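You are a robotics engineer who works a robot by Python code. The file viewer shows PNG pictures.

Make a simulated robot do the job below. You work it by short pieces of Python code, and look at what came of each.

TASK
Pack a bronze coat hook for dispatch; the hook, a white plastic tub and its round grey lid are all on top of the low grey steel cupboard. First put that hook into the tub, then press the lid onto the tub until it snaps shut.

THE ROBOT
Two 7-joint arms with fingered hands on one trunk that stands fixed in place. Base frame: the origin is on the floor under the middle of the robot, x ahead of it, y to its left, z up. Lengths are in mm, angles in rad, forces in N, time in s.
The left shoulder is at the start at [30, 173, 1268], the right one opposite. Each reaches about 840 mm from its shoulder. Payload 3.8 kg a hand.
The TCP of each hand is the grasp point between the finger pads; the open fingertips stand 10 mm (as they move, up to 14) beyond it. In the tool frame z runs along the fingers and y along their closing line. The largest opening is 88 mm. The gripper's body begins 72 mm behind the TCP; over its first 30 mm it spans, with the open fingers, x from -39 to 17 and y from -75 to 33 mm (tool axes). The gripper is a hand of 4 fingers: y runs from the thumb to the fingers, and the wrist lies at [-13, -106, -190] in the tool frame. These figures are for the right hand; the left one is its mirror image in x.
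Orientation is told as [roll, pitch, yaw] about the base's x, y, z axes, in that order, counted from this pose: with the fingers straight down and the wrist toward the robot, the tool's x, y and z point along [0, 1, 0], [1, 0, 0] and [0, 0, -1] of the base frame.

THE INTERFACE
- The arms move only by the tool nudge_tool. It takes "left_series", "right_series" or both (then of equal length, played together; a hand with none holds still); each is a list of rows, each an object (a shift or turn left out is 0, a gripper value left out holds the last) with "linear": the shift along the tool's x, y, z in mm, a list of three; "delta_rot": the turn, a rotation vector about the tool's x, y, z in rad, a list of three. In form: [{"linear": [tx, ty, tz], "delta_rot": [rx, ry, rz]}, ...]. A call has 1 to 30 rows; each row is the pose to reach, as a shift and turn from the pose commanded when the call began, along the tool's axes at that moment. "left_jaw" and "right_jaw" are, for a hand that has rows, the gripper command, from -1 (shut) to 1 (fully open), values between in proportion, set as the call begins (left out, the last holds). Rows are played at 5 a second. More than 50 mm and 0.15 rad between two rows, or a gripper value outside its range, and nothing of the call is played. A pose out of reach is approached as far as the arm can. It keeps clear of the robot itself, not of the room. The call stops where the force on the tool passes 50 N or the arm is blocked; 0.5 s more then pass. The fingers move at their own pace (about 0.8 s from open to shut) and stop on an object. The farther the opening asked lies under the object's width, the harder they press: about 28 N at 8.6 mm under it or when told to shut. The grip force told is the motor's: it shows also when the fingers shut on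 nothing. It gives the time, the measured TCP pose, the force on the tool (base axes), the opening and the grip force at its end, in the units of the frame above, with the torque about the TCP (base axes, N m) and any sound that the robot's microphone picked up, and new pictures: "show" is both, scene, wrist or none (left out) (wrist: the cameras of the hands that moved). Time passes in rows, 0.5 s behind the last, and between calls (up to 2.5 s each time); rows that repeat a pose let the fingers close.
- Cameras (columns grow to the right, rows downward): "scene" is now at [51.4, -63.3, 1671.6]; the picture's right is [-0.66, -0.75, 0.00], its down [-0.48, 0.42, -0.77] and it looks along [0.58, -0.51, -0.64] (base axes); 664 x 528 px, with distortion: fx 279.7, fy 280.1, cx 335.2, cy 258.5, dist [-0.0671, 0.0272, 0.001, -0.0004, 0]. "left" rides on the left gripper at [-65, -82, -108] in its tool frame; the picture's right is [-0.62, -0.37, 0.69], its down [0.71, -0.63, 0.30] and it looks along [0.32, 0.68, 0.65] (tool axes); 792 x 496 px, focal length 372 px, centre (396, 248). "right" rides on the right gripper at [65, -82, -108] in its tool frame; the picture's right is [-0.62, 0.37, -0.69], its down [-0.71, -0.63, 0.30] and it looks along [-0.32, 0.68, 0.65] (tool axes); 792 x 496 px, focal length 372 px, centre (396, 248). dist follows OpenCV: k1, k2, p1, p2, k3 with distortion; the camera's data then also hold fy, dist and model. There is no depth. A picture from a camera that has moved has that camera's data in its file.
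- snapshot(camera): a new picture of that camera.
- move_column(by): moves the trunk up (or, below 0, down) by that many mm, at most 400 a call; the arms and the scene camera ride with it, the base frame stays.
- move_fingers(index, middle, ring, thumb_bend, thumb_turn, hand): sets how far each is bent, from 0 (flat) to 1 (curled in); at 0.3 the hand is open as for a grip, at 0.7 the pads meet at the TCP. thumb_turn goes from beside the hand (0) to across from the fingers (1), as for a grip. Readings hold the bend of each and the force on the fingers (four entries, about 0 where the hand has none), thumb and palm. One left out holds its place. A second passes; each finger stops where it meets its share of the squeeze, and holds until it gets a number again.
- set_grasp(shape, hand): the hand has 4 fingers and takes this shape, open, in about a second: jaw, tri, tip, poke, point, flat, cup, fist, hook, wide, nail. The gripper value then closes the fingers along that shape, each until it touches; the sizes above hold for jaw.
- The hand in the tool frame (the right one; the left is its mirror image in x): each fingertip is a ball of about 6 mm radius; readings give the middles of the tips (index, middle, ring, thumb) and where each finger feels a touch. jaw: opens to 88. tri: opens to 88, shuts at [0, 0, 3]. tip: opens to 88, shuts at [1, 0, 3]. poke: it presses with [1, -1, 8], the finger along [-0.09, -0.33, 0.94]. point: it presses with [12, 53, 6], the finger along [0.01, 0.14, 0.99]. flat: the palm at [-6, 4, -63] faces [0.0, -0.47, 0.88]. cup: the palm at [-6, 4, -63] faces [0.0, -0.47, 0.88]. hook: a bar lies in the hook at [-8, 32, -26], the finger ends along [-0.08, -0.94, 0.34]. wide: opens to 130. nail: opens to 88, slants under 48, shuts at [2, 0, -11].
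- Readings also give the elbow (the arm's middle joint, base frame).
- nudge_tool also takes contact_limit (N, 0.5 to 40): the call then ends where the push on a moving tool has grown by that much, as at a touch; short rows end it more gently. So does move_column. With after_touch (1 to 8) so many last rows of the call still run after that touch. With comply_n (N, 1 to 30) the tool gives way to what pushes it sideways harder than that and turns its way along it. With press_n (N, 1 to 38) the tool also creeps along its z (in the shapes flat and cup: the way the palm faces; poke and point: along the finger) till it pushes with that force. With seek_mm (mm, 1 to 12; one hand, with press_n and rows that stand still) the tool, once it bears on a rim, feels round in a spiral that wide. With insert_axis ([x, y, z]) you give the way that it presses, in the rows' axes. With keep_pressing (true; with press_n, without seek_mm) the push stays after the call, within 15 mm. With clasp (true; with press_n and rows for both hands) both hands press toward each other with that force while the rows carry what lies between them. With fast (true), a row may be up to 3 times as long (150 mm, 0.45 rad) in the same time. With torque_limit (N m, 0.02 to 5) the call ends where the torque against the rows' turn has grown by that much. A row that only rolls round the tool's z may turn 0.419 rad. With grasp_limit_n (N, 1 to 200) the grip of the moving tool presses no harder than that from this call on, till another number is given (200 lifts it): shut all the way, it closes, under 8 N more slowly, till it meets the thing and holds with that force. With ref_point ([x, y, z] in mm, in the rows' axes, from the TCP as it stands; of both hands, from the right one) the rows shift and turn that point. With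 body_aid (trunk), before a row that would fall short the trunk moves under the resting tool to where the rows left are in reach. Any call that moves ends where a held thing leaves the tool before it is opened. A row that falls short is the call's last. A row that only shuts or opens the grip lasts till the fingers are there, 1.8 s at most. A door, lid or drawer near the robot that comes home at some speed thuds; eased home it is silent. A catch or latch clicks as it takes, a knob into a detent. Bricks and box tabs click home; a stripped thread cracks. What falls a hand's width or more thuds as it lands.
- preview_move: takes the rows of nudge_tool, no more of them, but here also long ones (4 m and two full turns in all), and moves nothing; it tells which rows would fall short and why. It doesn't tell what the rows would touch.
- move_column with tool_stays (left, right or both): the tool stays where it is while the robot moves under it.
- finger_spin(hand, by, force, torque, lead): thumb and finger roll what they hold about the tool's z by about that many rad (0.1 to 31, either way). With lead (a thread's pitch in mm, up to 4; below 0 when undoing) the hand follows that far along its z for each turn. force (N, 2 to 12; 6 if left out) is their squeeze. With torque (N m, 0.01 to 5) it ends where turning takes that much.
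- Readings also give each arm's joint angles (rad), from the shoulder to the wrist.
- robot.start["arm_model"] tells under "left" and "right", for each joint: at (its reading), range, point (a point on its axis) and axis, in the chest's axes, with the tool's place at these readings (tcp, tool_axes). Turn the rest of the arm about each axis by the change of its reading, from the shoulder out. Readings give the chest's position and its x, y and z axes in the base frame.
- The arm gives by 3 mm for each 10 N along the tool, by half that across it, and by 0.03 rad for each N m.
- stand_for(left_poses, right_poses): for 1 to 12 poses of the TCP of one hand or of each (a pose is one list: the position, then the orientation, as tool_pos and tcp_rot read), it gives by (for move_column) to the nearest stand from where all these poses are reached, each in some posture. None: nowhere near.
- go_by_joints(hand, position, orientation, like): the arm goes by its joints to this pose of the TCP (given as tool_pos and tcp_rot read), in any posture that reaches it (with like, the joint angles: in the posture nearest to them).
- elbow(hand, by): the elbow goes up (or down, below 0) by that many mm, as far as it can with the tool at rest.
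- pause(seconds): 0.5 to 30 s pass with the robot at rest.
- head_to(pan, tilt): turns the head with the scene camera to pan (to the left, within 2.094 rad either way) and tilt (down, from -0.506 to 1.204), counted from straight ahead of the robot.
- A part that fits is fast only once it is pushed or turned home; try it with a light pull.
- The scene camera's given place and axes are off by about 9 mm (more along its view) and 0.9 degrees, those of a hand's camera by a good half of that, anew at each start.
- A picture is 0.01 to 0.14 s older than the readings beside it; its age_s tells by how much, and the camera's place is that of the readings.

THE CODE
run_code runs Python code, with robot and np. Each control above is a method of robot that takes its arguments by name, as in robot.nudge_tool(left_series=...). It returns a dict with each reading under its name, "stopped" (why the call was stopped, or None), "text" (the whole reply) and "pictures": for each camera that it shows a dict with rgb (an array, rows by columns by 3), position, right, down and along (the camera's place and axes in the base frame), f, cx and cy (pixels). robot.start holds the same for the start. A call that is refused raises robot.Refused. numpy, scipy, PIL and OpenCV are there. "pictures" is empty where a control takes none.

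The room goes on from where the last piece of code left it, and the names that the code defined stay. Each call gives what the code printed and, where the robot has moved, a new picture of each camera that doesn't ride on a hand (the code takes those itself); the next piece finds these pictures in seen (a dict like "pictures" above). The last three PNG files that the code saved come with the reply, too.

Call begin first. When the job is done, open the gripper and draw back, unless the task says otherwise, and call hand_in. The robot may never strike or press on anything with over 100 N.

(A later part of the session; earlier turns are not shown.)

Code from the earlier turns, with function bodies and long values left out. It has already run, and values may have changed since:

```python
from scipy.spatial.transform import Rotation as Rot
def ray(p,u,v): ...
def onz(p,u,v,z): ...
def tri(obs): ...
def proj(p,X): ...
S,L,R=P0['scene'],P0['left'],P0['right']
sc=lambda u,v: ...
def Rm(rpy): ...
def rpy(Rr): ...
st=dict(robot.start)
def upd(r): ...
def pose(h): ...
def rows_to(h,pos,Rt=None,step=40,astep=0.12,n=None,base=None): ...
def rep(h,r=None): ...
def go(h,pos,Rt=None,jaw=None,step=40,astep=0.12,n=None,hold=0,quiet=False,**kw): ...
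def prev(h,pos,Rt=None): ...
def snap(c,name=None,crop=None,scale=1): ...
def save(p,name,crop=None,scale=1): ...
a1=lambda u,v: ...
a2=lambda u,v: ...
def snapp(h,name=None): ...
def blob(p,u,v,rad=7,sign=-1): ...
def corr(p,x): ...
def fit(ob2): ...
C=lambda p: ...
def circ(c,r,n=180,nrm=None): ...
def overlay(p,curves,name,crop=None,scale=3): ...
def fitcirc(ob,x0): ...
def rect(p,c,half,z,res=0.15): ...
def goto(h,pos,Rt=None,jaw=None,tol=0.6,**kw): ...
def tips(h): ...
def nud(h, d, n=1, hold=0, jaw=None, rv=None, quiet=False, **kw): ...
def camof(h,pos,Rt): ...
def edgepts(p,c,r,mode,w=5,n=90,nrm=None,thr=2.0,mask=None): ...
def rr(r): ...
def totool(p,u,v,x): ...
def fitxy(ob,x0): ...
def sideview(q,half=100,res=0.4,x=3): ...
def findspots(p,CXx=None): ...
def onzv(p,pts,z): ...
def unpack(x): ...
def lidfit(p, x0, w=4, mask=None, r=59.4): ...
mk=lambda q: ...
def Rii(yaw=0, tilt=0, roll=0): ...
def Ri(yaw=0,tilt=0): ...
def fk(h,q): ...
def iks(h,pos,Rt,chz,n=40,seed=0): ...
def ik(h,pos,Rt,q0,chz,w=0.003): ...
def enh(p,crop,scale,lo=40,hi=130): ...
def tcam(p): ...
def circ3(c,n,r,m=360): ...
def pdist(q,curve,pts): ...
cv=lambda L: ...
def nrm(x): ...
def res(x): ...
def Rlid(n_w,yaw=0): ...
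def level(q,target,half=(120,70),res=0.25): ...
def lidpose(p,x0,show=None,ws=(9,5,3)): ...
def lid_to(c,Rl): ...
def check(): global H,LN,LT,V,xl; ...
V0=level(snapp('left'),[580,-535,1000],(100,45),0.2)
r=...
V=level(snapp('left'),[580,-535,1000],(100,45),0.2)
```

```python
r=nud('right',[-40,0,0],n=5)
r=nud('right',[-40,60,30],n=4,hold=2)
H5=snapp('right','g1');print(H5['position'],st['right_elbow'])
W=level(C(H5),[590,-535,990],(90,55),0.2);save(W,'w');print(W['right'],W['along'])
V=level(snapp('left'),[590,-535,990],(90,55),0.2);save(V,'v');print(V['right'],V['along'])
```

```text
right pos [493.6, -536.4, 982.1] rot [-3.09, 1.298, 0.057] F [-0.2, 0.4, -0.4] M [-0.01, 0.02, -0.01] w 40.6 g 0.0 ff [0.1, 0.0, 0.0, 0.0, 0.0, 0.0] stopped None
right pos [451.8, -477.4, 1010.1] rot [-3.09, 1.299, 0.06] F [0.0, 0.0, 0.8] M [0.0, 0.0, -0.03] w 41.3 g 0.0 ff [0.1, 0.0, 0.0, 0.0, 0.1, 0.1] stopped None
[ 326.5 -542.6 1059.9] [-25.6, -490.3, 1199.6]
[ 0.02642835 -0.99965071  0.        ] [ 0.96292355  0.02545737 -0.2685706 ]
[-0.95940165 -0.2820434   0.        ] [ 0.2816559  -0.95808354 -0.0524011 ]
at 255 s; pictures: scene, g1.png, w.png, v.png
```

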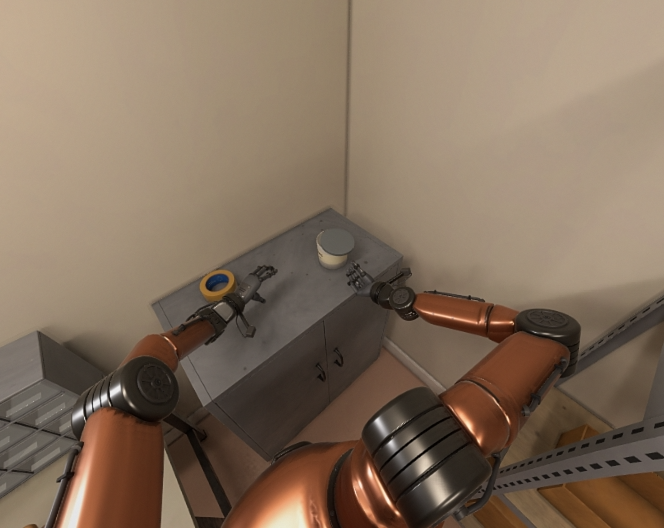

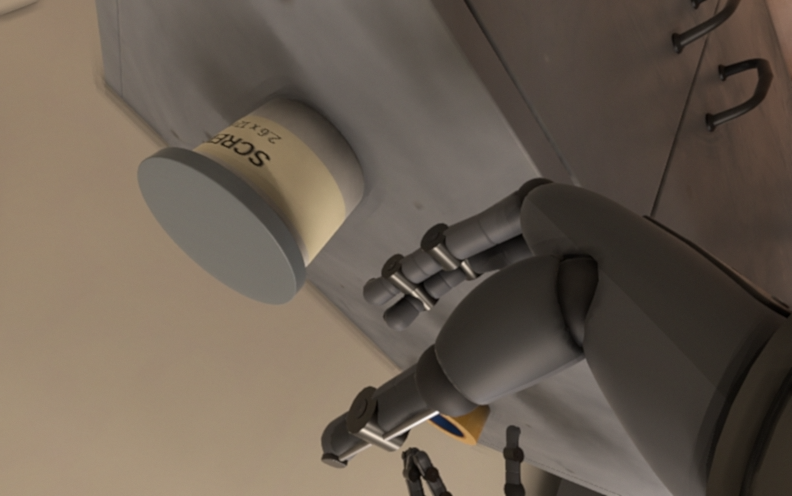

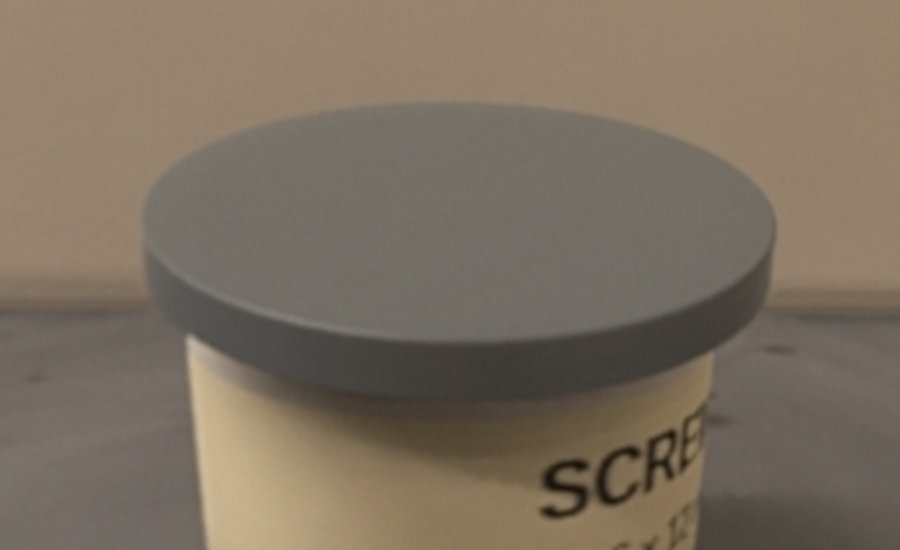

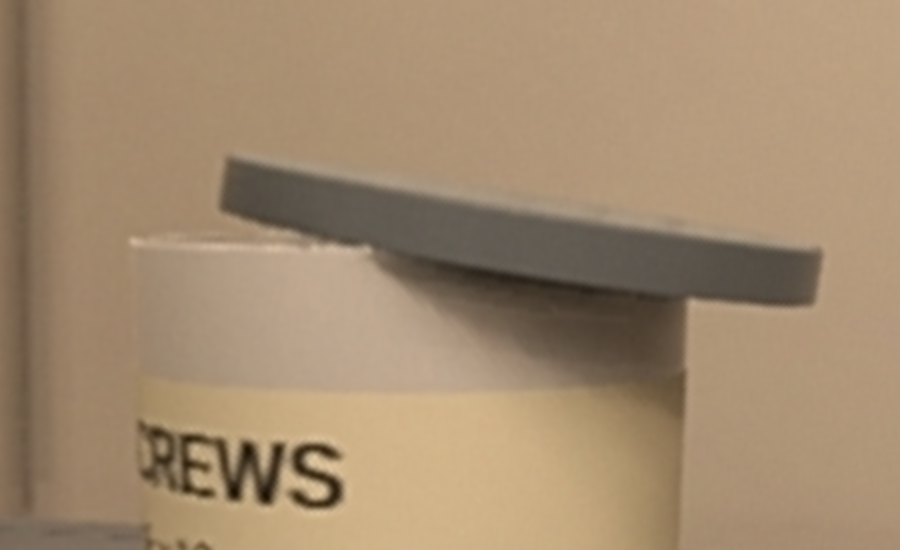

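```python
ud=np.array([21.7,2.4,0]);ud/=np.linalg.norm(ud)
lc=np.array([580.5,-537.5,996.3])
mid=lambda:(tips('right')[0]+tips('right')[1])/2
tg=lc-ud*(64.8+15)
nud('right',tg-mid(),n=4,hold=3)
tg=lc-ud*(64.8+3)
nud('right',tg-mid(),n=4,hold=3,contact_limit=2)
print(tg,mid(),tips('right'))
V=level(snapp('left'),[580,-535,1000],(100,45),0.2);save(V,'v');snapp('right','g1');
```

```text
right pos [497.5, -544.4, 1001.7] rot [-3.088, 1.296, 0.06] F [-0.1, -0.1, -0.7] M [-0.02, -0.02, -0.01] w 41.8 g 0.0 ff [0.0, 0.1, 0.1, 0.1, 0.0, 0.0] stopped None
right pos [507.4, -544.5, 1000.6] rot [-3.088, 1.296, 0.06] F [-1.3, 0.3, 0.1] M [0.01, -0.02, -0.02] w 41.8 g 0.1 ff [0.0, 0.0, 0.0, 0.0, 0.0, 0.1] stopped None
[ 513.11090423 -544.95317188  996.3       ] [ 512.2  -544.6   996.45] [[ 512.8 -551.3  996.5]
 [ 511.6 -537.9  996.4]
 [ 454.  -523.2  989.9]
 [ 496.  -538.1 1048.2]]
at 258 s; pictures: scene, v.png, g1.png
```

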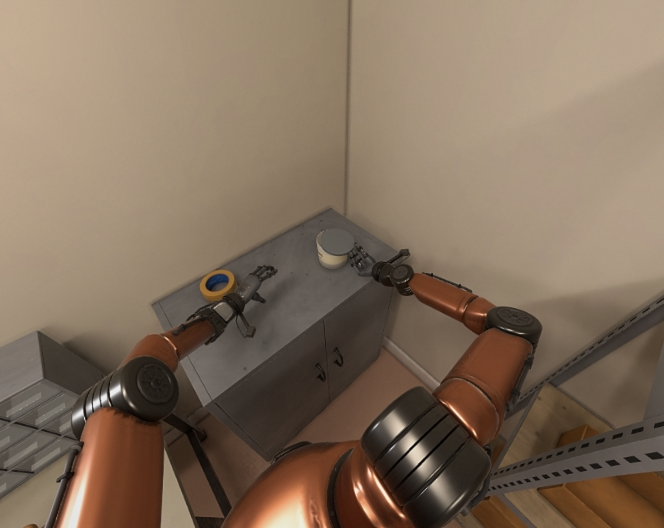

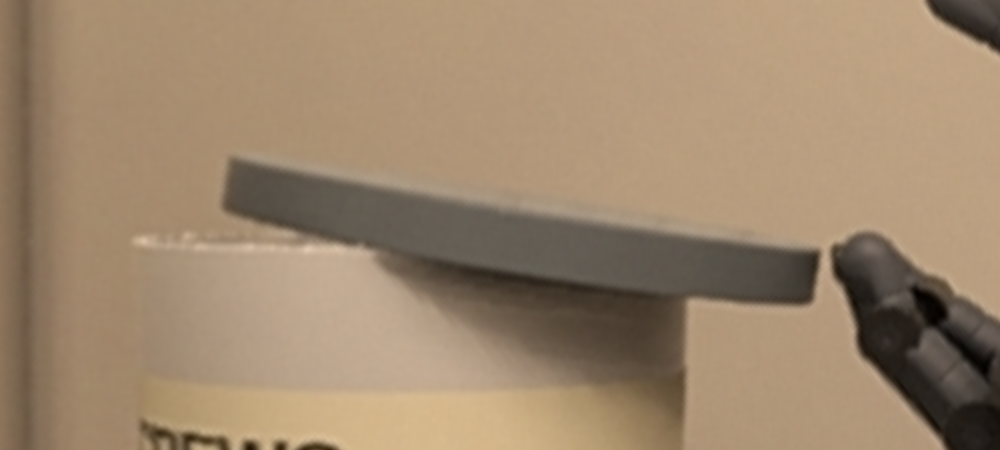

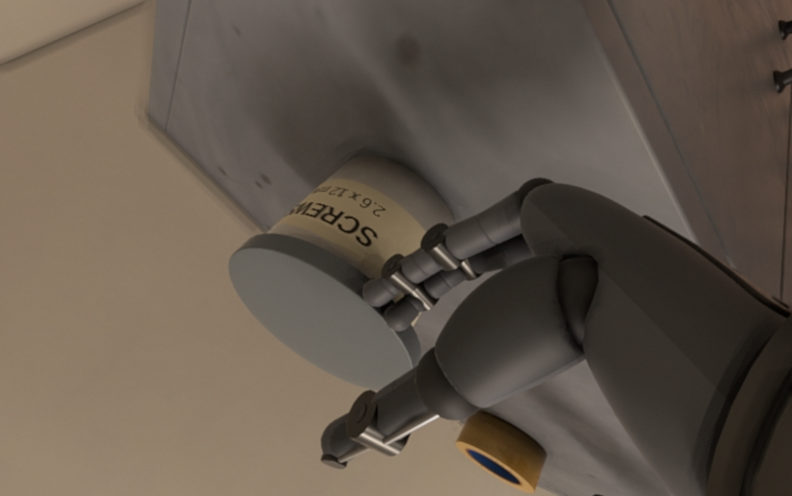

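```python
nud('right',[0,0,-2.5],n=1,hold=1)
nud('right',ud*13+[0,0,1.2],n=10,hold=2,contact_limit=2)
print(mid())
V=level(snapp('left'),[580,-535,1000],(100,45),0.2);save(V,'v');snapp('right','g1');
```

```text
right pos [508.4, -544.2, 998.1] rot [-3.088, 1.296, 0.06] F [-0.5, 0.5, 0.3] M [-0.01, 0.01, -0.01] w 41.9 g 0.0 ff [0.1, 0.1, 0.0, 0.0, 0.0, 0.0] stopped None
right pos [521.2, -543.4, 999.4] rot [-3.088, 1.298, 0.057] F [0.1, 0.0, -0.9] M [0.05, -0.03, 0.0] w 41.9 g 0.0 ff [0.0, 0.0, 0.1, 0.1, 0.0, 0.0] stopped None
[ 526.   -543.5   995.25]
at 261 s; pictures: scene, v.png, g1.png
```

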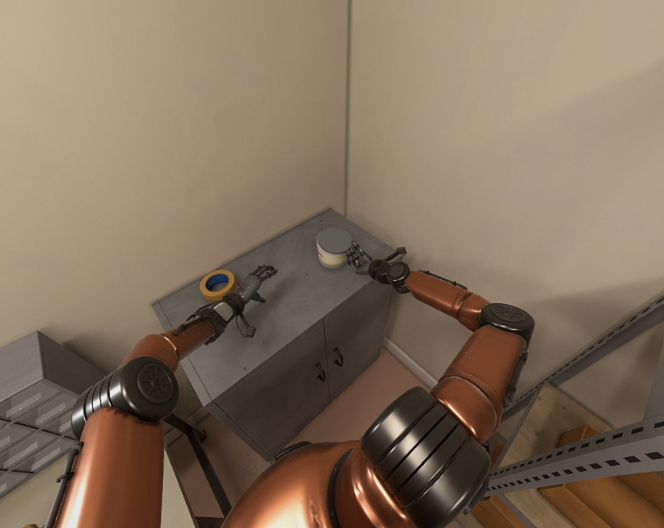

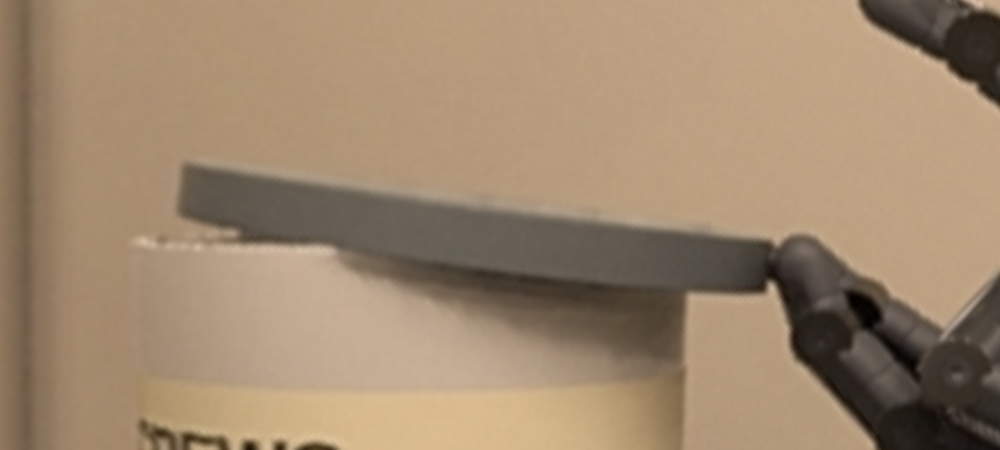

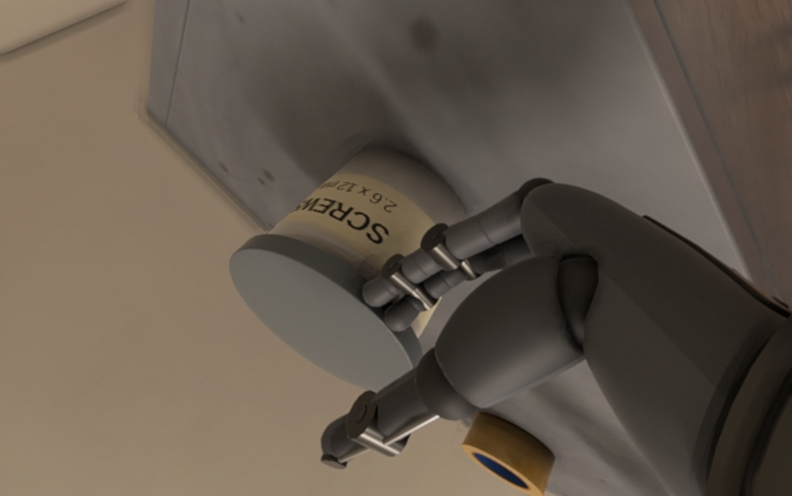

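```python
nud('right',ud*7+[0,0,0.8],n=7,hold=2,contact_limit=2)
m1=mid();print(m1)
V=level(snapp('left'),[580,-535,1000],(100,45),0.2);save(V,'v')
nud('right',[-15,0,0],n=2)
nud('right',[-50,62,0],n=4,hold=2)
H5=snapp('right');print(H5['position'],st['right_elbow'])
W=level(C(H5),[600,-535,990],(90,55),0.2);save(W,'w');print(W['right'],W['along'])
```

```text
right pos [527.3, -543.8, 1001.3] rot [-3.089, 1.296, 0.06] F [-0.5, -0.9, 0.3] M [-0.02, -0.01, -0.01] w 41.8 g 0.0 ff [0.0, 0.0, 0.0, 0.0, 0.0, 0.1] stopped None
[ 532.1  -543.9   997.15]
right pos [512.1, -542.6, 1001.8] rot [-3.09, 1.3, 0.058] F [-0.7, -0.4, -0.3] M [0.0, -0.03, 0.04] w 41.9 g 0.1 ff [0.0, 0.1, 0.0, 0.1, 0.2, 0.0] stopped None
right pos [462.6, -481.1, 1002.0] rot [-3.089, 1.299, 0.06] F [-0.2, 0.6, -0.9] M [0.01, 0.01, -0.01] w 41.9 g 0.0 ff [0.0, 0.0, 0.0, 0.1, 0.0, 0.1] stopped None
[ 335.7 -546.4 1051. ] [-13.9, -486.7, 1191.0]
[ 0.04071659 -0.99917074  0.        ] [ 0.97065719  0.03955465 -0.23719202]
at 265 s; pictures: scene, v.png, w.png
```

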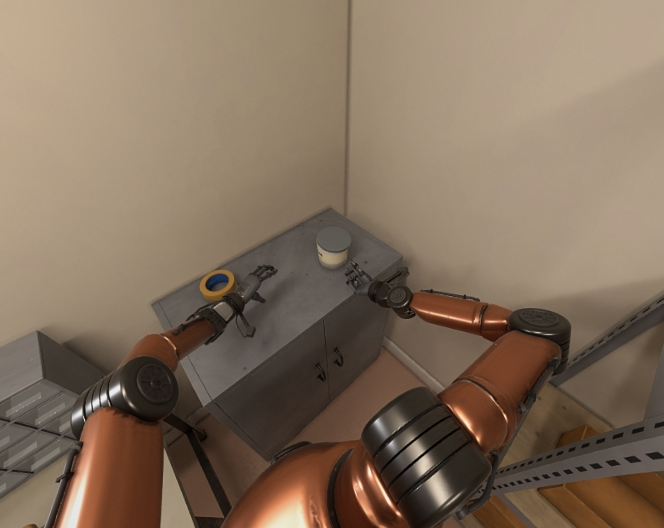

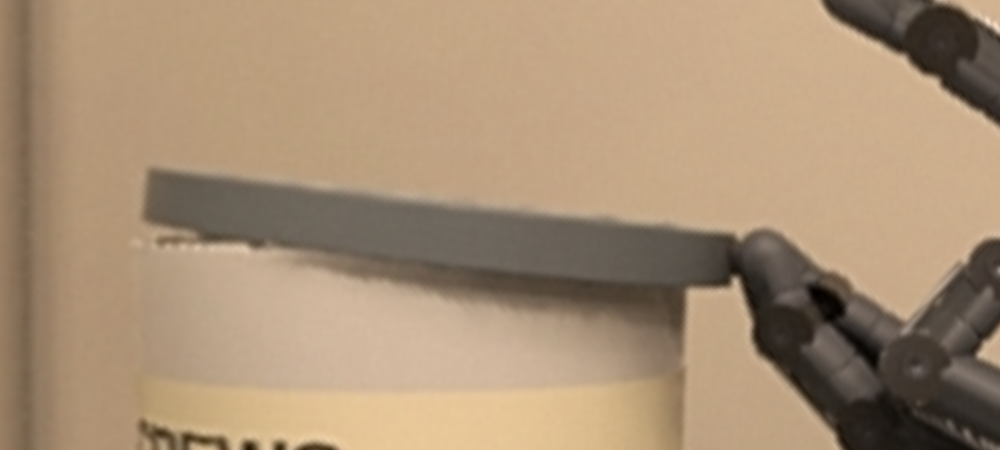

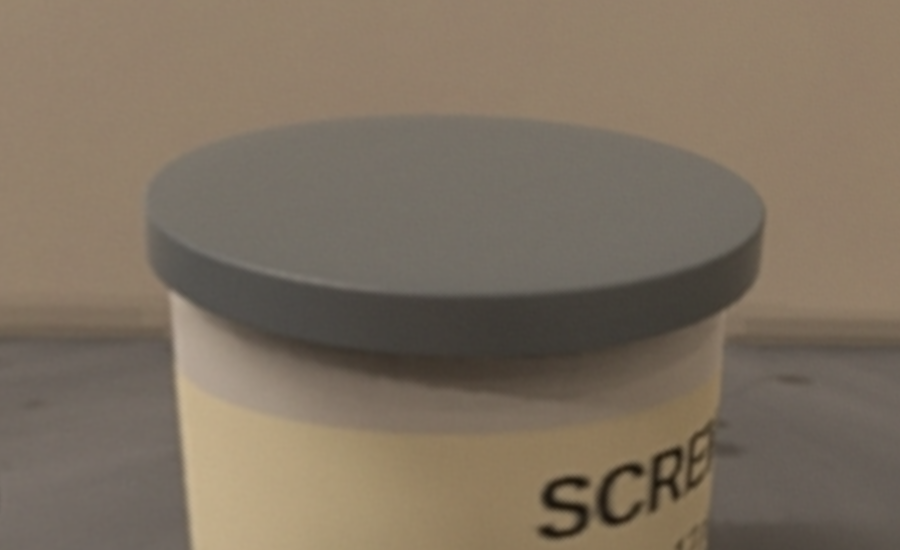

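```python
ud=np.array([4.9,1.8,0]);ud/=np.linalg.norm(ud)
lc=np.array([597.3,-536.7,997.2])
tg=lc-ud*(65.6+20)
nud('right',tg-mid(),n=6,hold=3,rv=[0,0,0.25])
print(st['right_elbow'],mid(),tg)
tg=lc-ud*(65.6+3)
nud('right',tg-mid(),n=5,hold=3,contact_limit=2)
print(tg,mid())
vs=[level(snapp('left'),[580,-535,1000],(100,30),0.2)['rgb']]
for i in range(2):
    nud('right',ud*3.6+[0,0,0.3],n=4,hold=2,contact_limit=2);print(mid())
    vs.append(level(snapp('left'),[580,-535,1000],(100,30),0.2)['rgb'])
save(np.vstack(vs),'v')
```

```text
right pos [512.4, -567.3, 998.7] rot [-3.082, 1.298, 0.309] F [-0.8, 0.4, 0.4] M [-0.03, -0.01, 0.01] w 41.8 g 0.0 ff [0.0, 0.1, 0.0, 0.1, 0.1, 0.0] stopped None
[49.1, -469.7, 1122.9] [ 517.1  -566.25  994.55] [ 516.94986859 -566.21637481  997.2       ]
right pos [526.1, -561.0, 1003.3] rot [-3.082, 1.298, 0.309] F [-0.4, 0.8, -0.5] M [0.0, -0.03, 0.02] w 41.8 g 0.1 ff [0.1, 0.0, 0.0, 0.0, 0.0, 0.0] stopped None
[ 532.9072545  -560.35447794  997.2       ] [ 530.8  -559.95  999.15]
right pos [529.1, -558.7, 1002.2] rot [-3.082, 1.298, 0.309] F [-0.4, -0.4, 0.1] M [-0.01, -0.02, 0.01] w 40.3 g 0.0 ff [0.0, 0.1, 0.0, 0.1, 0.1, 0.0] stopped None
[ 533.8  -557.65  998.05]
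right pos [534.1, -558.0, 1002.9] rot [-3.082, 1.298, 0.309] F [-0.2, -0.6, 0.5] M [0.01, 0.0, -0.01] w 41.3 g 0.0 ff [0.0, 0.0, 0.1, 0.1, 0.1, 0.0] stopped None
[ 538.8  -556.95  998.75]
at 272 s; pictures: scene, v.png
```

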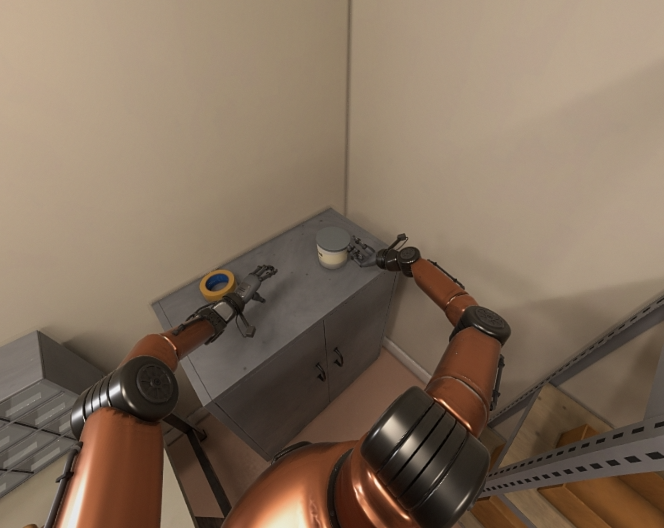

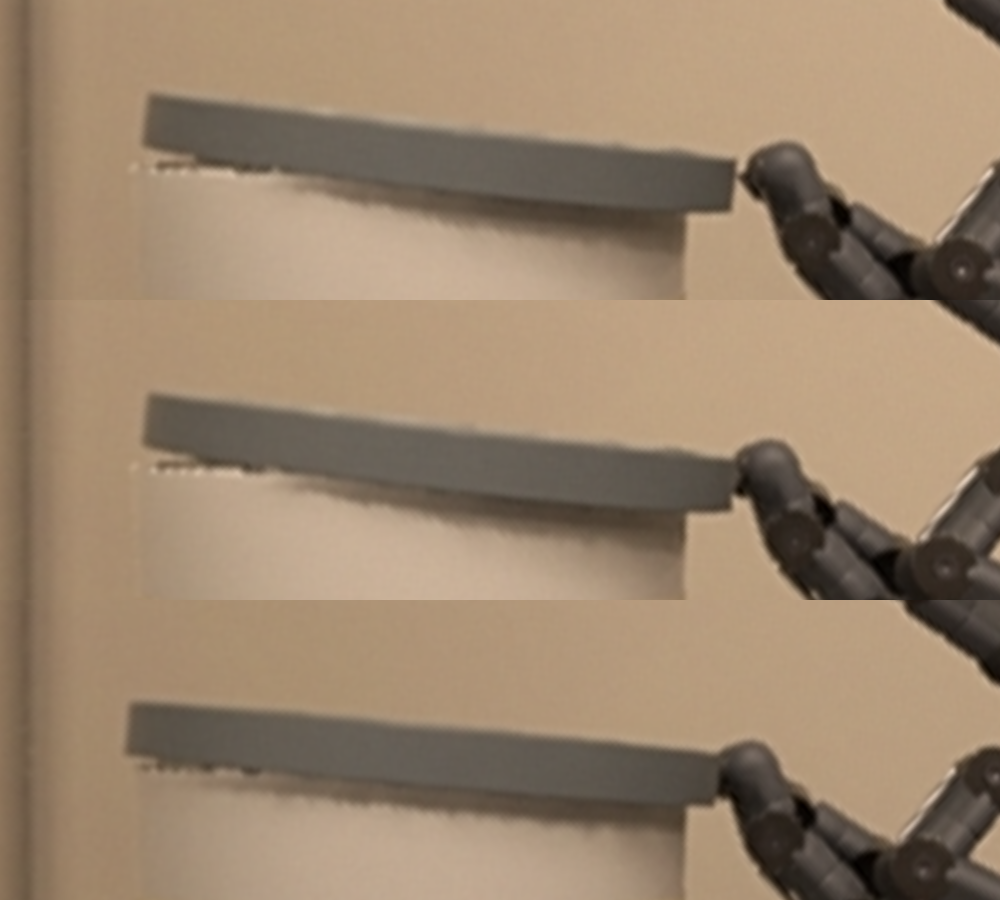

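```python
vs=[]
nud('right',ud*2.0+[0,0,-0.3],n=3,hold=2,contact_limit=2);print(mid())
vs.append(level(snapp('left'),[580,-535,1000],(100,30),0.2)['rgb'])
save(np.vstack(vs),'v');snapp('right','g1');
```

```text
right pos [535.1, -556.7, 1002.9] rot [-3.082, 1.298, 0.309] F [-0.6, 0.0, 0.5] M [0.03, -0.02, -0.01] w 41.4 g 0.0 ff [0.0, 0.0, 0.0, 0.0, 0.0, 0.0] stopped None
[ 539.8  -555.65  998.75]
at 273 s; pictures: scene, v.png, g1.png
```

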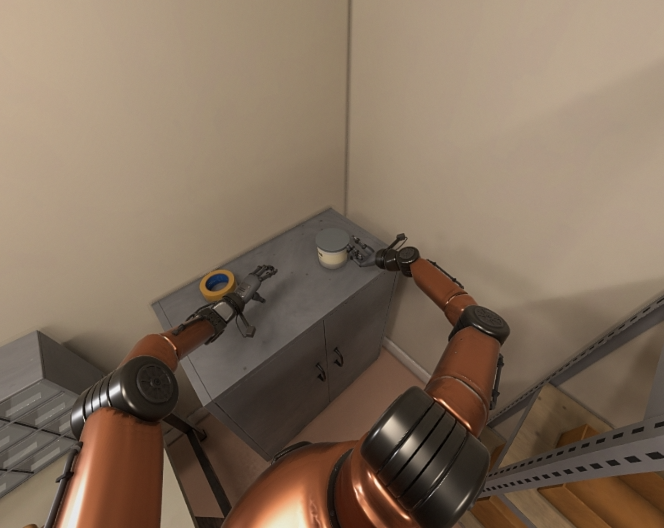

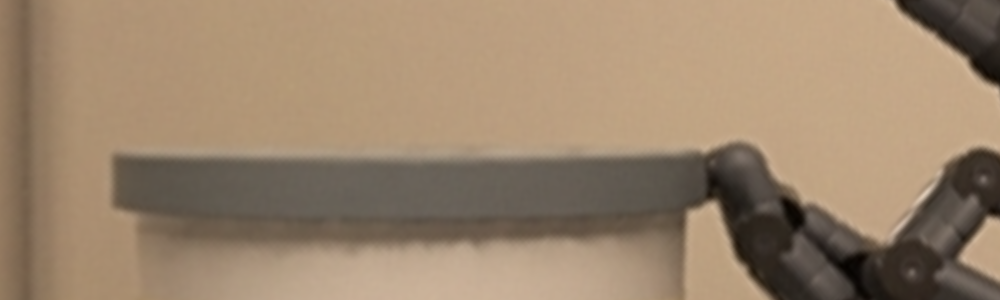

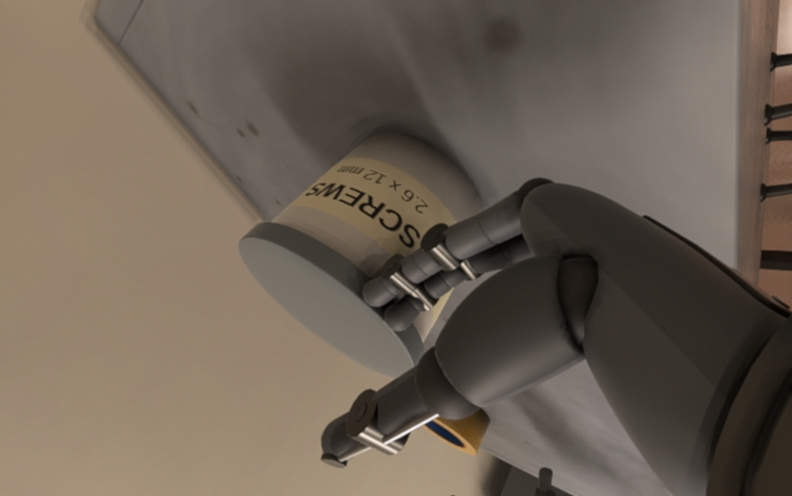

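```python
nud('right',-ud*40,n=4)
go('right',[490,-480,1110],Rii(0,0),step=25,astep=0.08)
q0=np.array(st['right_joint angles']);chz=st['chest position'][2]
Rp=Rm([0,0,-0.55])
q1,e=ik('right',np.array([540,-480,1110.]),Rp,np.array([0.4,0.5,0,1.6,0,0.3,0]),chz);print(q0,q1.round(2),e)
q2,e=ik('right',np.array([602,-535,1005.]),Rp,q1,chz);print(q2.round(2),e)
for a in np.linspace(0,1,6):
    p,Rr,pts=fk('right',q0+(q1-q0)*a);print(round(a,2),(p+[0,0,chz]).round(),(p+Rr@[65,-82,-108]+[0,0,chz]).round(),(pts[3]+[0,0,chz]).round())
```

```text
right pos [498.2, -572.4, 1003.9] rot [-3.082, 1.298, 0.309] F [0.3, -0.2, -0.4] M [-0.04, 0.01, 0.02] w 41.6 g 0.1 ff [0.1, 0.0, 0.0, 0.0, 0.0, 0.0] stopped None
right pos [490.4, -481.9, 1110.7] rot [-1.655, 1.564, 1.491] F [0.1, 0.3, 0.1] M [-0.02, -0.02, 0.03] w 41.6 g 0.0 ff [0.0, 0.1, 0.0, 0.0, 0.0, 0.1] stopped None
[ 1.524  0.681  0.911  1.967 -0.515 -0.113  2.532] [ 0.2   0.6  -0.46  1.56 -0.14  0.19  0.1 ] 1.6461606432772177e-05
[ 0.47  1.01 -0.27  1.03 -0.08  0.28  0.01] 1.4927870434396408e-05
0.0 [ 489. -481. 1112.] [ 382. -547. 1193.] [  68. -460. 1408.]
0.2 [ 503. -457. 1069.] [ 433. -516. 1188.] [ 118. -446. 1412.]
0.4 [ 510. -445. 1042.] [ 473. -473. 1185.] [ 161. -422. 1421.]
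0.6 [ 515. -447. 1037.] [ 498. -430. 1186.] [ 196. -390. 1435.]
0.8 [ 524. -461. 1059.] [ 507. -398. 1194.] [ 220. -352. 1452.]
1.0 [ 540. -480. 1110.] [ 504. -382. 1218.] [ 232. -311. 1473.]
at 276 s; pictures: scene
```

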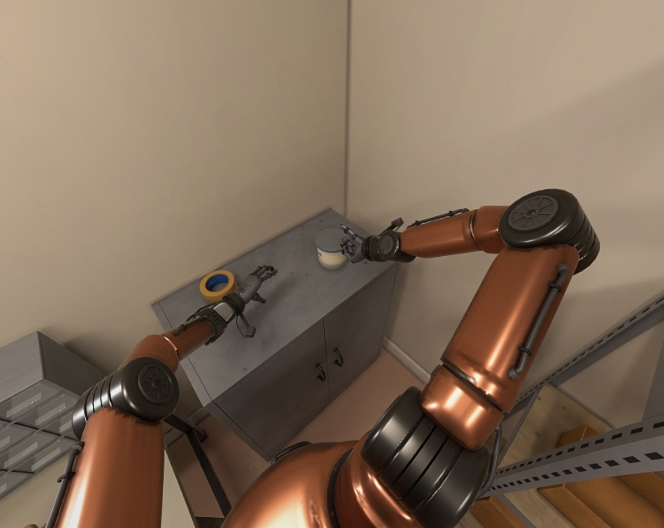

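```python
nud('right',[0,0,50],n=2)
r=upd(robot.go_by_joints(hand='right',position=[540,-480,1160],orientation=[0,0,-0.55],like=[float(v) for v in q1]));rep('right');print(st['right_joint angles'])
upd(robot.set_grasp(shape='poke',hand='right'));print(st['right_fingertips'])
go('right',[570,-545,1080],Rp,hold=3)
K1=snapp('right','g1')
l8=np.array([602,-535,1002.6,59.3])
for w in (6,3): l8=fitxy([(C(K1),edgepts(C(K1),l8[:3],59.3,'edge',w,mask=lambda q:q[0]<340))],l8)
prev('right',[602,-535,1000],Rp);print(st['chest position'])
```

```text
right pos [490.8, -480.3, 1158.6] rot [-1.524, 1.564, 1.625] F [-0.6, 0.5, -0.1] M [0.0, -0.01, 0.03] w 41.6 g 0.0 ff [0.1, 0.1, 0.0, 0.0, 0.1, 0.0] stopped None
right pos [541.5, -479.5, 1160.2] rot [0.003, 0.003, -0.552] F [-0.5, 0.7, -1.0] M [0.0, 0.03, 0.01] w 41.6 g 0.0 ff [0.0, 0.0, 0.0, 0.0, 0.0, 0.0] stopped None
[0.11, 0.531, -0.531, 1.52, -0.079, 0.323, 0.049]
[[0.2, 6.0, 3.9], [-7.8, -3.5, -38.1], [-22.2, -5.4, -42.0], [9.0, 2.1, -31.1]]
right pos [569.8, -544.9, 1080.8] rot [-0.001, -0.007, -0.552] F [-0.2, -0.2, -0.1] M [-0.01, 0.0, -0.02] w 0.0 g 0.2 ff [0.1, 0.0, 0.1, 0.0, 0.0, 0.0] stopped None
[ 602.2 -537.1 1002.6   59.4] rms 0.84 65
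[ 602.3 -537.2 1002.6   59.3] rms 0.3 63
every row is in reach
right fingertips at the last pose, as now bent (base frame): [[603.0, -534.0, 997.0], [594.0, -541.0, 1040.0], [585.0, -550.0, 1046.0], [602.0, -530.0, 1035.0]]
[-0.9, -0.2, 1257.3]
at 284 s; pictures: scene, g1.png
```

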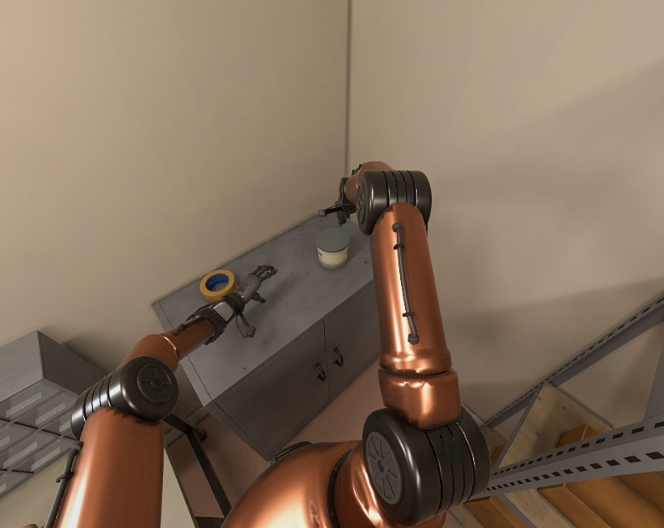

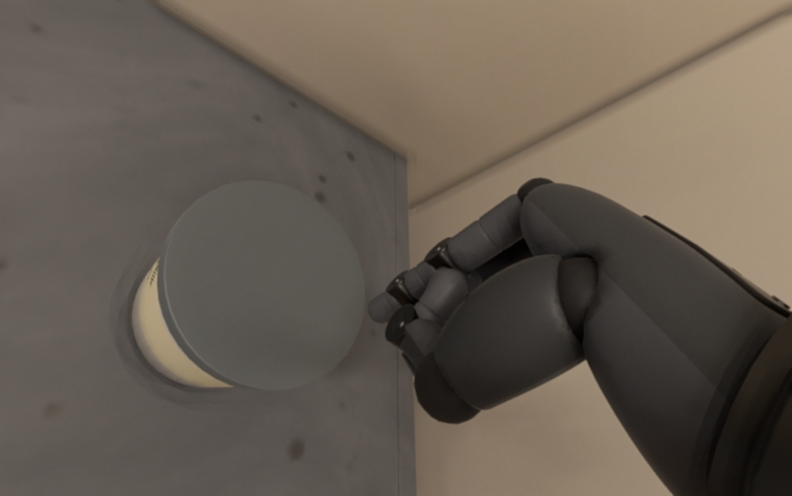

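```python
f=np.array([-0.09,-0.33,0.94]);f/=np.linalg.norm(f);a=Rp@f;ax=np.cross(a,[0,0,-1]);Rk=Rot.from_rotvec(ax/np.linalg.norm(ax)*np.arcsin(np.linalg.norm(ax))).as_matrix()@Rp
lc=np.array([602.3,-536.2,1002.6])
pk=lc+[0,0,6+20]-Rk@np.array(st['right_fingertips'][0])
prev('right',pk,Rk)
go('right',pk+[0,0,15],Rk,step=20,astep=0.08,hold=2)
t=tips('right')[0];nud('right',lc+[0,0,16]-t,n=3,hold=2);t=tips('right')[0];print(t)
r=nud('right',[lc[0]-t[0],lc[1]-t[1],-14],n=10,contact_limit=2.5);rr(r);print(tips('right')[0])
V=level(snapp('left'),[600,-535,1010],(100,45),0.2);save(V,'v');snapp('right','g1');
```

```text
every row is in reach
right fingertips at the last pose, as now bent (base frame): [[601.0, -537.0, 1028.0], [579.0, -540.0, 1067.0], [568.0, -549.0, 1070.0], [588.0, -529.0, 1063.0]]
right pos [598.7, -537.9, 1046.1] rot [0.094, -0.333, -0.564] F [-0.5, 0.0, 0.0] M [-0.02, 0.0, 0.01] w 0.0 g 0.0 ff [0.1, 0.0, 0.0, 0.0, 0.0, 0.0] stopped None
right pos [598.3, -538.9, 1018.1] rot [0.094, -0.333, -0.564] F [0.8, -0.1, -0.5] M [-0.04, 0.01, -0.04] w 0.0 g 0.1 ff [0.0, 0.1, 0.0, 0.0, 0.0, 0.0] stopped None
[ 601.4 -537.8 1015.7]
right pos [599.1, -536.1, 1011.2] rot [0.094, -0.333, -0.564] F [0.1, -0.2, 2.0] M [-0.04, -0.04, -0.01] w 0.0 g 0.0 ff [1.7, 0.0, 0.1, 0.1, 0.0, 0.0] stopped stopped in row 10 (right hand): the force on the tool changed by as much as was asked; the commanded pose now lies on the row's line, as far along as the tool got
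right_fingertips: [[1.9, 0.5, 3.1], [-7.5, -2.8, -39.2], [-20.6, -6.0, -46.1], [4.9, -2.0, -35.2]]
right_touch: [[2.0, 0.5, 8.3], -, -, -]
stopped in row 10 (right hand): the force on the tool changed by as much as was asked; the commanded pose now lies on the row's line, as far along as the tool got
[ 601.5 -535.  1008.6]
at 290 s; pictures: scene, v.png, g1.png
```

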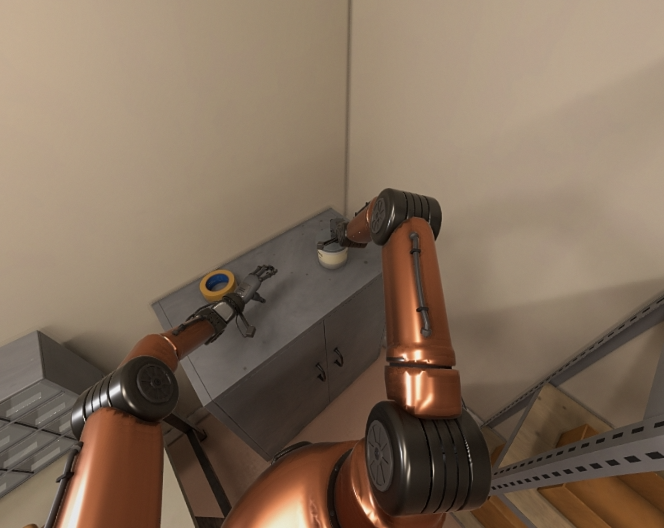

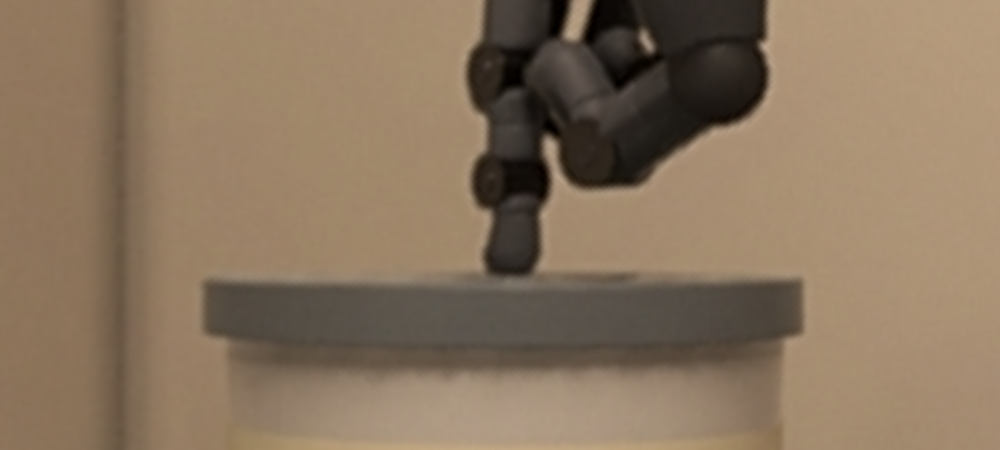

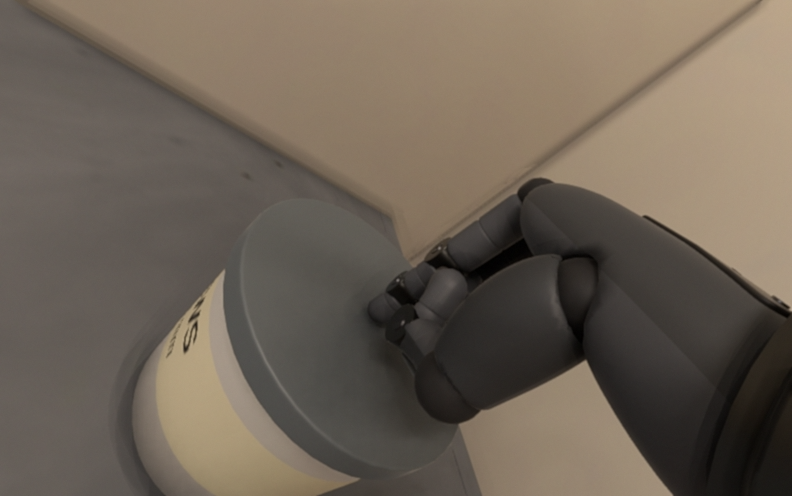

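```python
def extra(r): return [l for l in r['text'].split('\n') if not l.startswith(('left_','right_','trunk','chest','head','clock','right joints','left joints'))]
vs=[]
for F in (10,18,26):
    r=nud('right',[0,0,0],hold=7,press_n=F);print(F,r.get('right_mean force'),tips('right')[0],st['right_fingertips'][0],extra(r))
    vs.append(level(snapp('left'),[600,-535,1010],(100,30),0.2)['rgb'])
    if extra(r): break
save(np.vstack(vs),'v')
```

```text
right pos [599.5, -535.8, 1010.4] rot [0.096, -0.345, -0.563] F [-1.5, 0.9, 12.5] M [0.03, -0.08, 0.01] w 0.0 g 0.1 ff [11.8, 0.0, 0.0, 0.0, 0.0, 0.0] stopped None
10 [-0.17, 0.23, 8.16] [ 601.9 -534.7 1007.8] [1.9, 0.5, 3.1] []
right pos [599.8, -536.1, 1010.4] rot [0.096, -0.351, -0.565] F [-3.3, 1.0, 18.5] M [-0.03, -0.05, -0.03] w 0.0 g 0.1 ff [17.8, 0.0, 0.0, 0.0, 0.1, 0.1] stopped None
18 [-2.4, 1.21, 16.66] [ 601.6 -534.2 1009. ] [2.4, 0.0, 1.7] ['heard: snap']
at 294 s; pictures: scene, v.png
```

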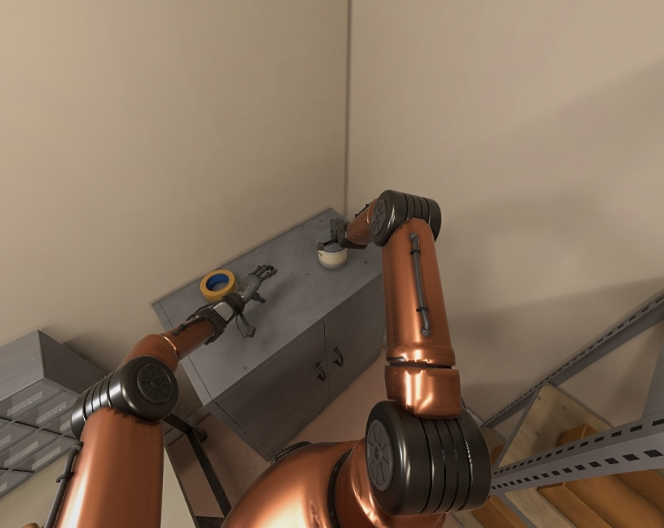

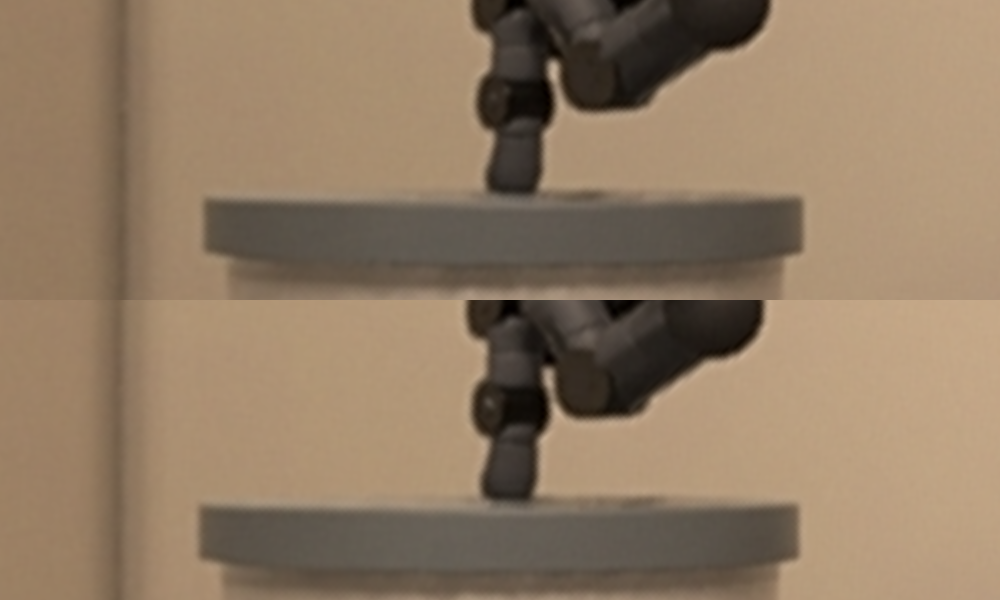

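```python
r=nud('right',[0,0,0],hold=6,press_n=25);print(r.get('right_mean force'),extra(r))
r=nud('right',[0,0,14],n=7);print(extra(r))
r=nud('right',[0,0,60],n=3);print(extra(r))
r=go('right',[450,-560,1040],Rm([0,-0.6,-0.1]),step=25,astep=0.08,hold=2);print(extra(r))
K2=snapp('right','g1')
V=level(snapp('left'),[602,-535,960],(90,75),0.3);W=level(C(K2),[602,-535,960],(90,75),0.3)
save(np.hstack([V['rgb'],W['rgb']]),'v')
```

```text
right pos [599.3, -536.2, 1010.2] rot [0.096, -0.358, -0.565] F [-4.5, 2.8, 23.8] M [-0.02, -0.13, 0.03] w 0.0 g 0.1 ff [24.0, 0.1, 0.0, 0.0, 0.1, 0.0] stopped None
[-3.93, 1.97, 23.54] []
right pos [599.3, -536.1, 1009.5] rot [0.094, -0.342, -0.563] F [-0.5, 0.0, 6.2] M [-0.05, -0.03, -0.03] w 0.0 g 0.1 ff [6.4, 0.0, 0.1, 0.1, 0.0, 0.0] stopped None
[]
right pos [601.8, -537.6, 1065.7] rot [0.094, -0.333, -0.565] F [-0.1, 0.0, 0.5] M [-0.01, -0.04, -0.02] w 0.0 g 0.1 ff [0.0, 0.0, 0.0, 0.1, 0.0, 0.0] stopped None
[]
right pos [447.2, -559.8, 1039.0] rot [-0.001, -0.6, -0.098] F [0.0, 0.5, 0.3] M [0.03, 0.01, 0.0] w 0.0 g 0.1 ff [0.0, 0.1, 0.0, 0.0, 0.1, 0.0] stopped None
[]
at 300 s; pictures: scene, g1.png, v.png
```

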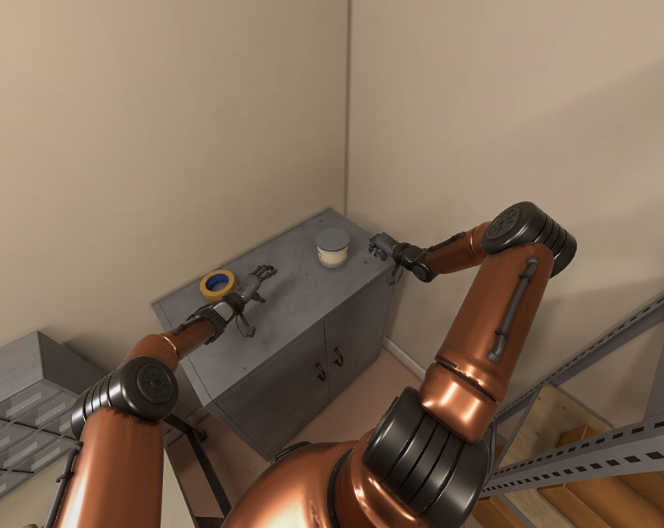

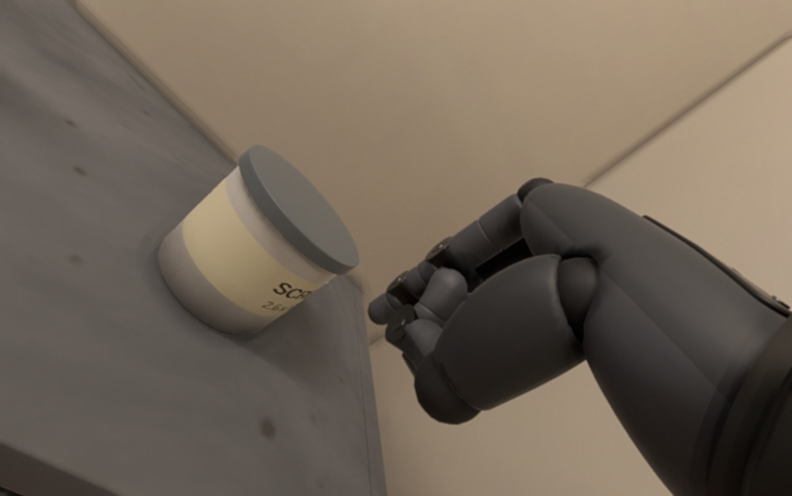

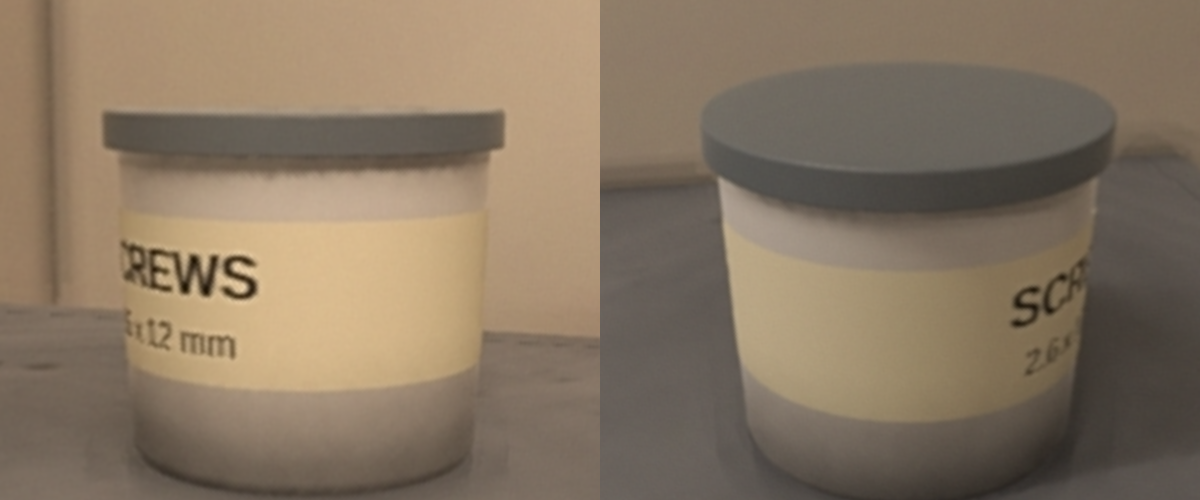

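```python
go('right',[380,-440,1180],Rm([0,0,0]),step=30,astep=0.1)
upd(robot.set_grasp(shape='jaw',hand='right'))
nud('right',[0,0,0],hold=3,jaw=1,grasp_limit_n=200)
nud('left',[0,0,90],n=3)
go('left',[420,-40,1220],Rm([0,0,0]),step=30,astep=0.1,hold=2)
r=upd(robot.head_to(pan=-0.726,tilt=0.691));Sf=r['pictures']['scene'];print(extra(r),st['chest position'])
save(np.hstack([S['rgb'][210:400,160:420],Sf['rgb'][210:400,160:420]]),'cmp',scale=2.5)
```

```text
right pos [382.0, -440.0, 1183.1] rot [-0.003, -0.001, 0.003] F [0.3, 0.3, 0.0] M [0.03, 0.01, 0.0] w 0.0 g 0.0 ff [0.0, 0.0, 0.1, 0.0, 0.0, 0.0] stopped None
right pos [382.4, -439.7, 1182.7] rot [-0.002, 0.0, 0.005] F [0.7, -0.5, -0.5] M [0.01, 0.03, -0.01] w 87.0 g 0.0 ff [0.0, 0.0, 0.0, 0.0, 0.1, 0.0] stopped None
left pos [583.0, -262.5, 1082.0] rot [-0.002, -0.776, -1.241] F [0.1, 0.2, 0.6] M [-0.05, 0.0, -0.01] w 87.8 g 0.0 ff [0.2, 0.0, 0.0, 0.1, 0.0, 0.1] stopped None
left pos [420.3, -39.2, 1217.3] rot [-0.004, -0.002, -0.001] F [0.3, -0.5, -0.4] M [-0.02, 0.02, -0.03] w 87.8 g 0.0 ff [0.0, 0.0, 0.1, 0.0, 0.0, 0.1] stopped None
[] [0.4, -0.3, 1257.6]
at 311 s; pictures: scene, cmp.png
```

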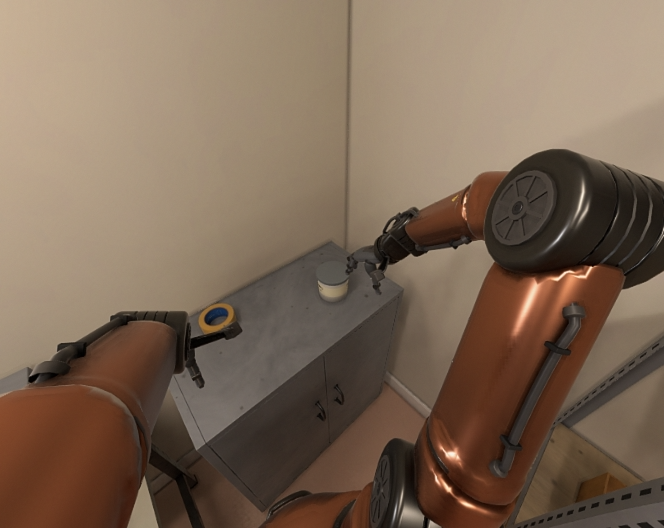

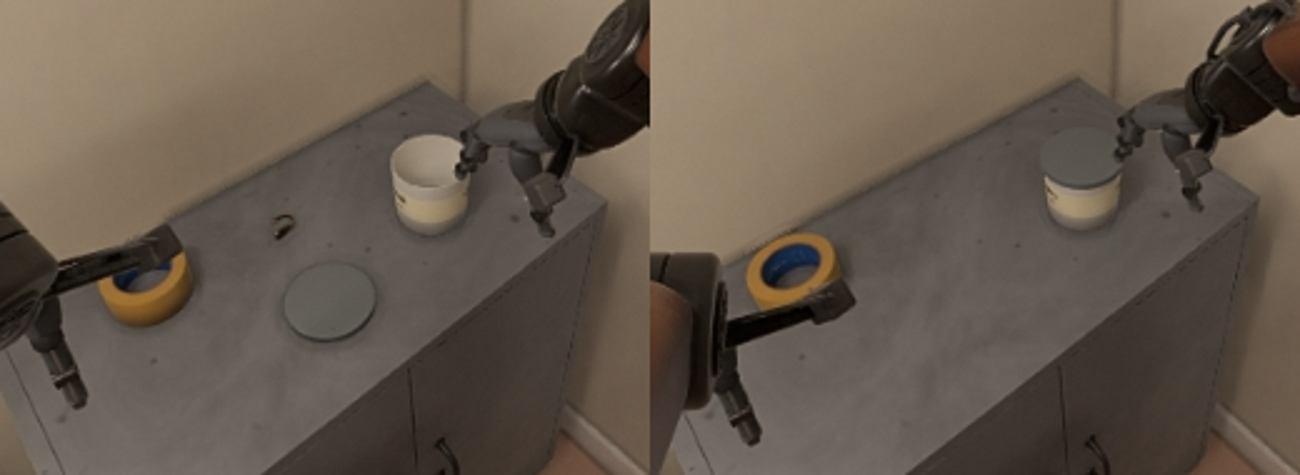

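Request:
hand_in()

```text
Handed in.
```

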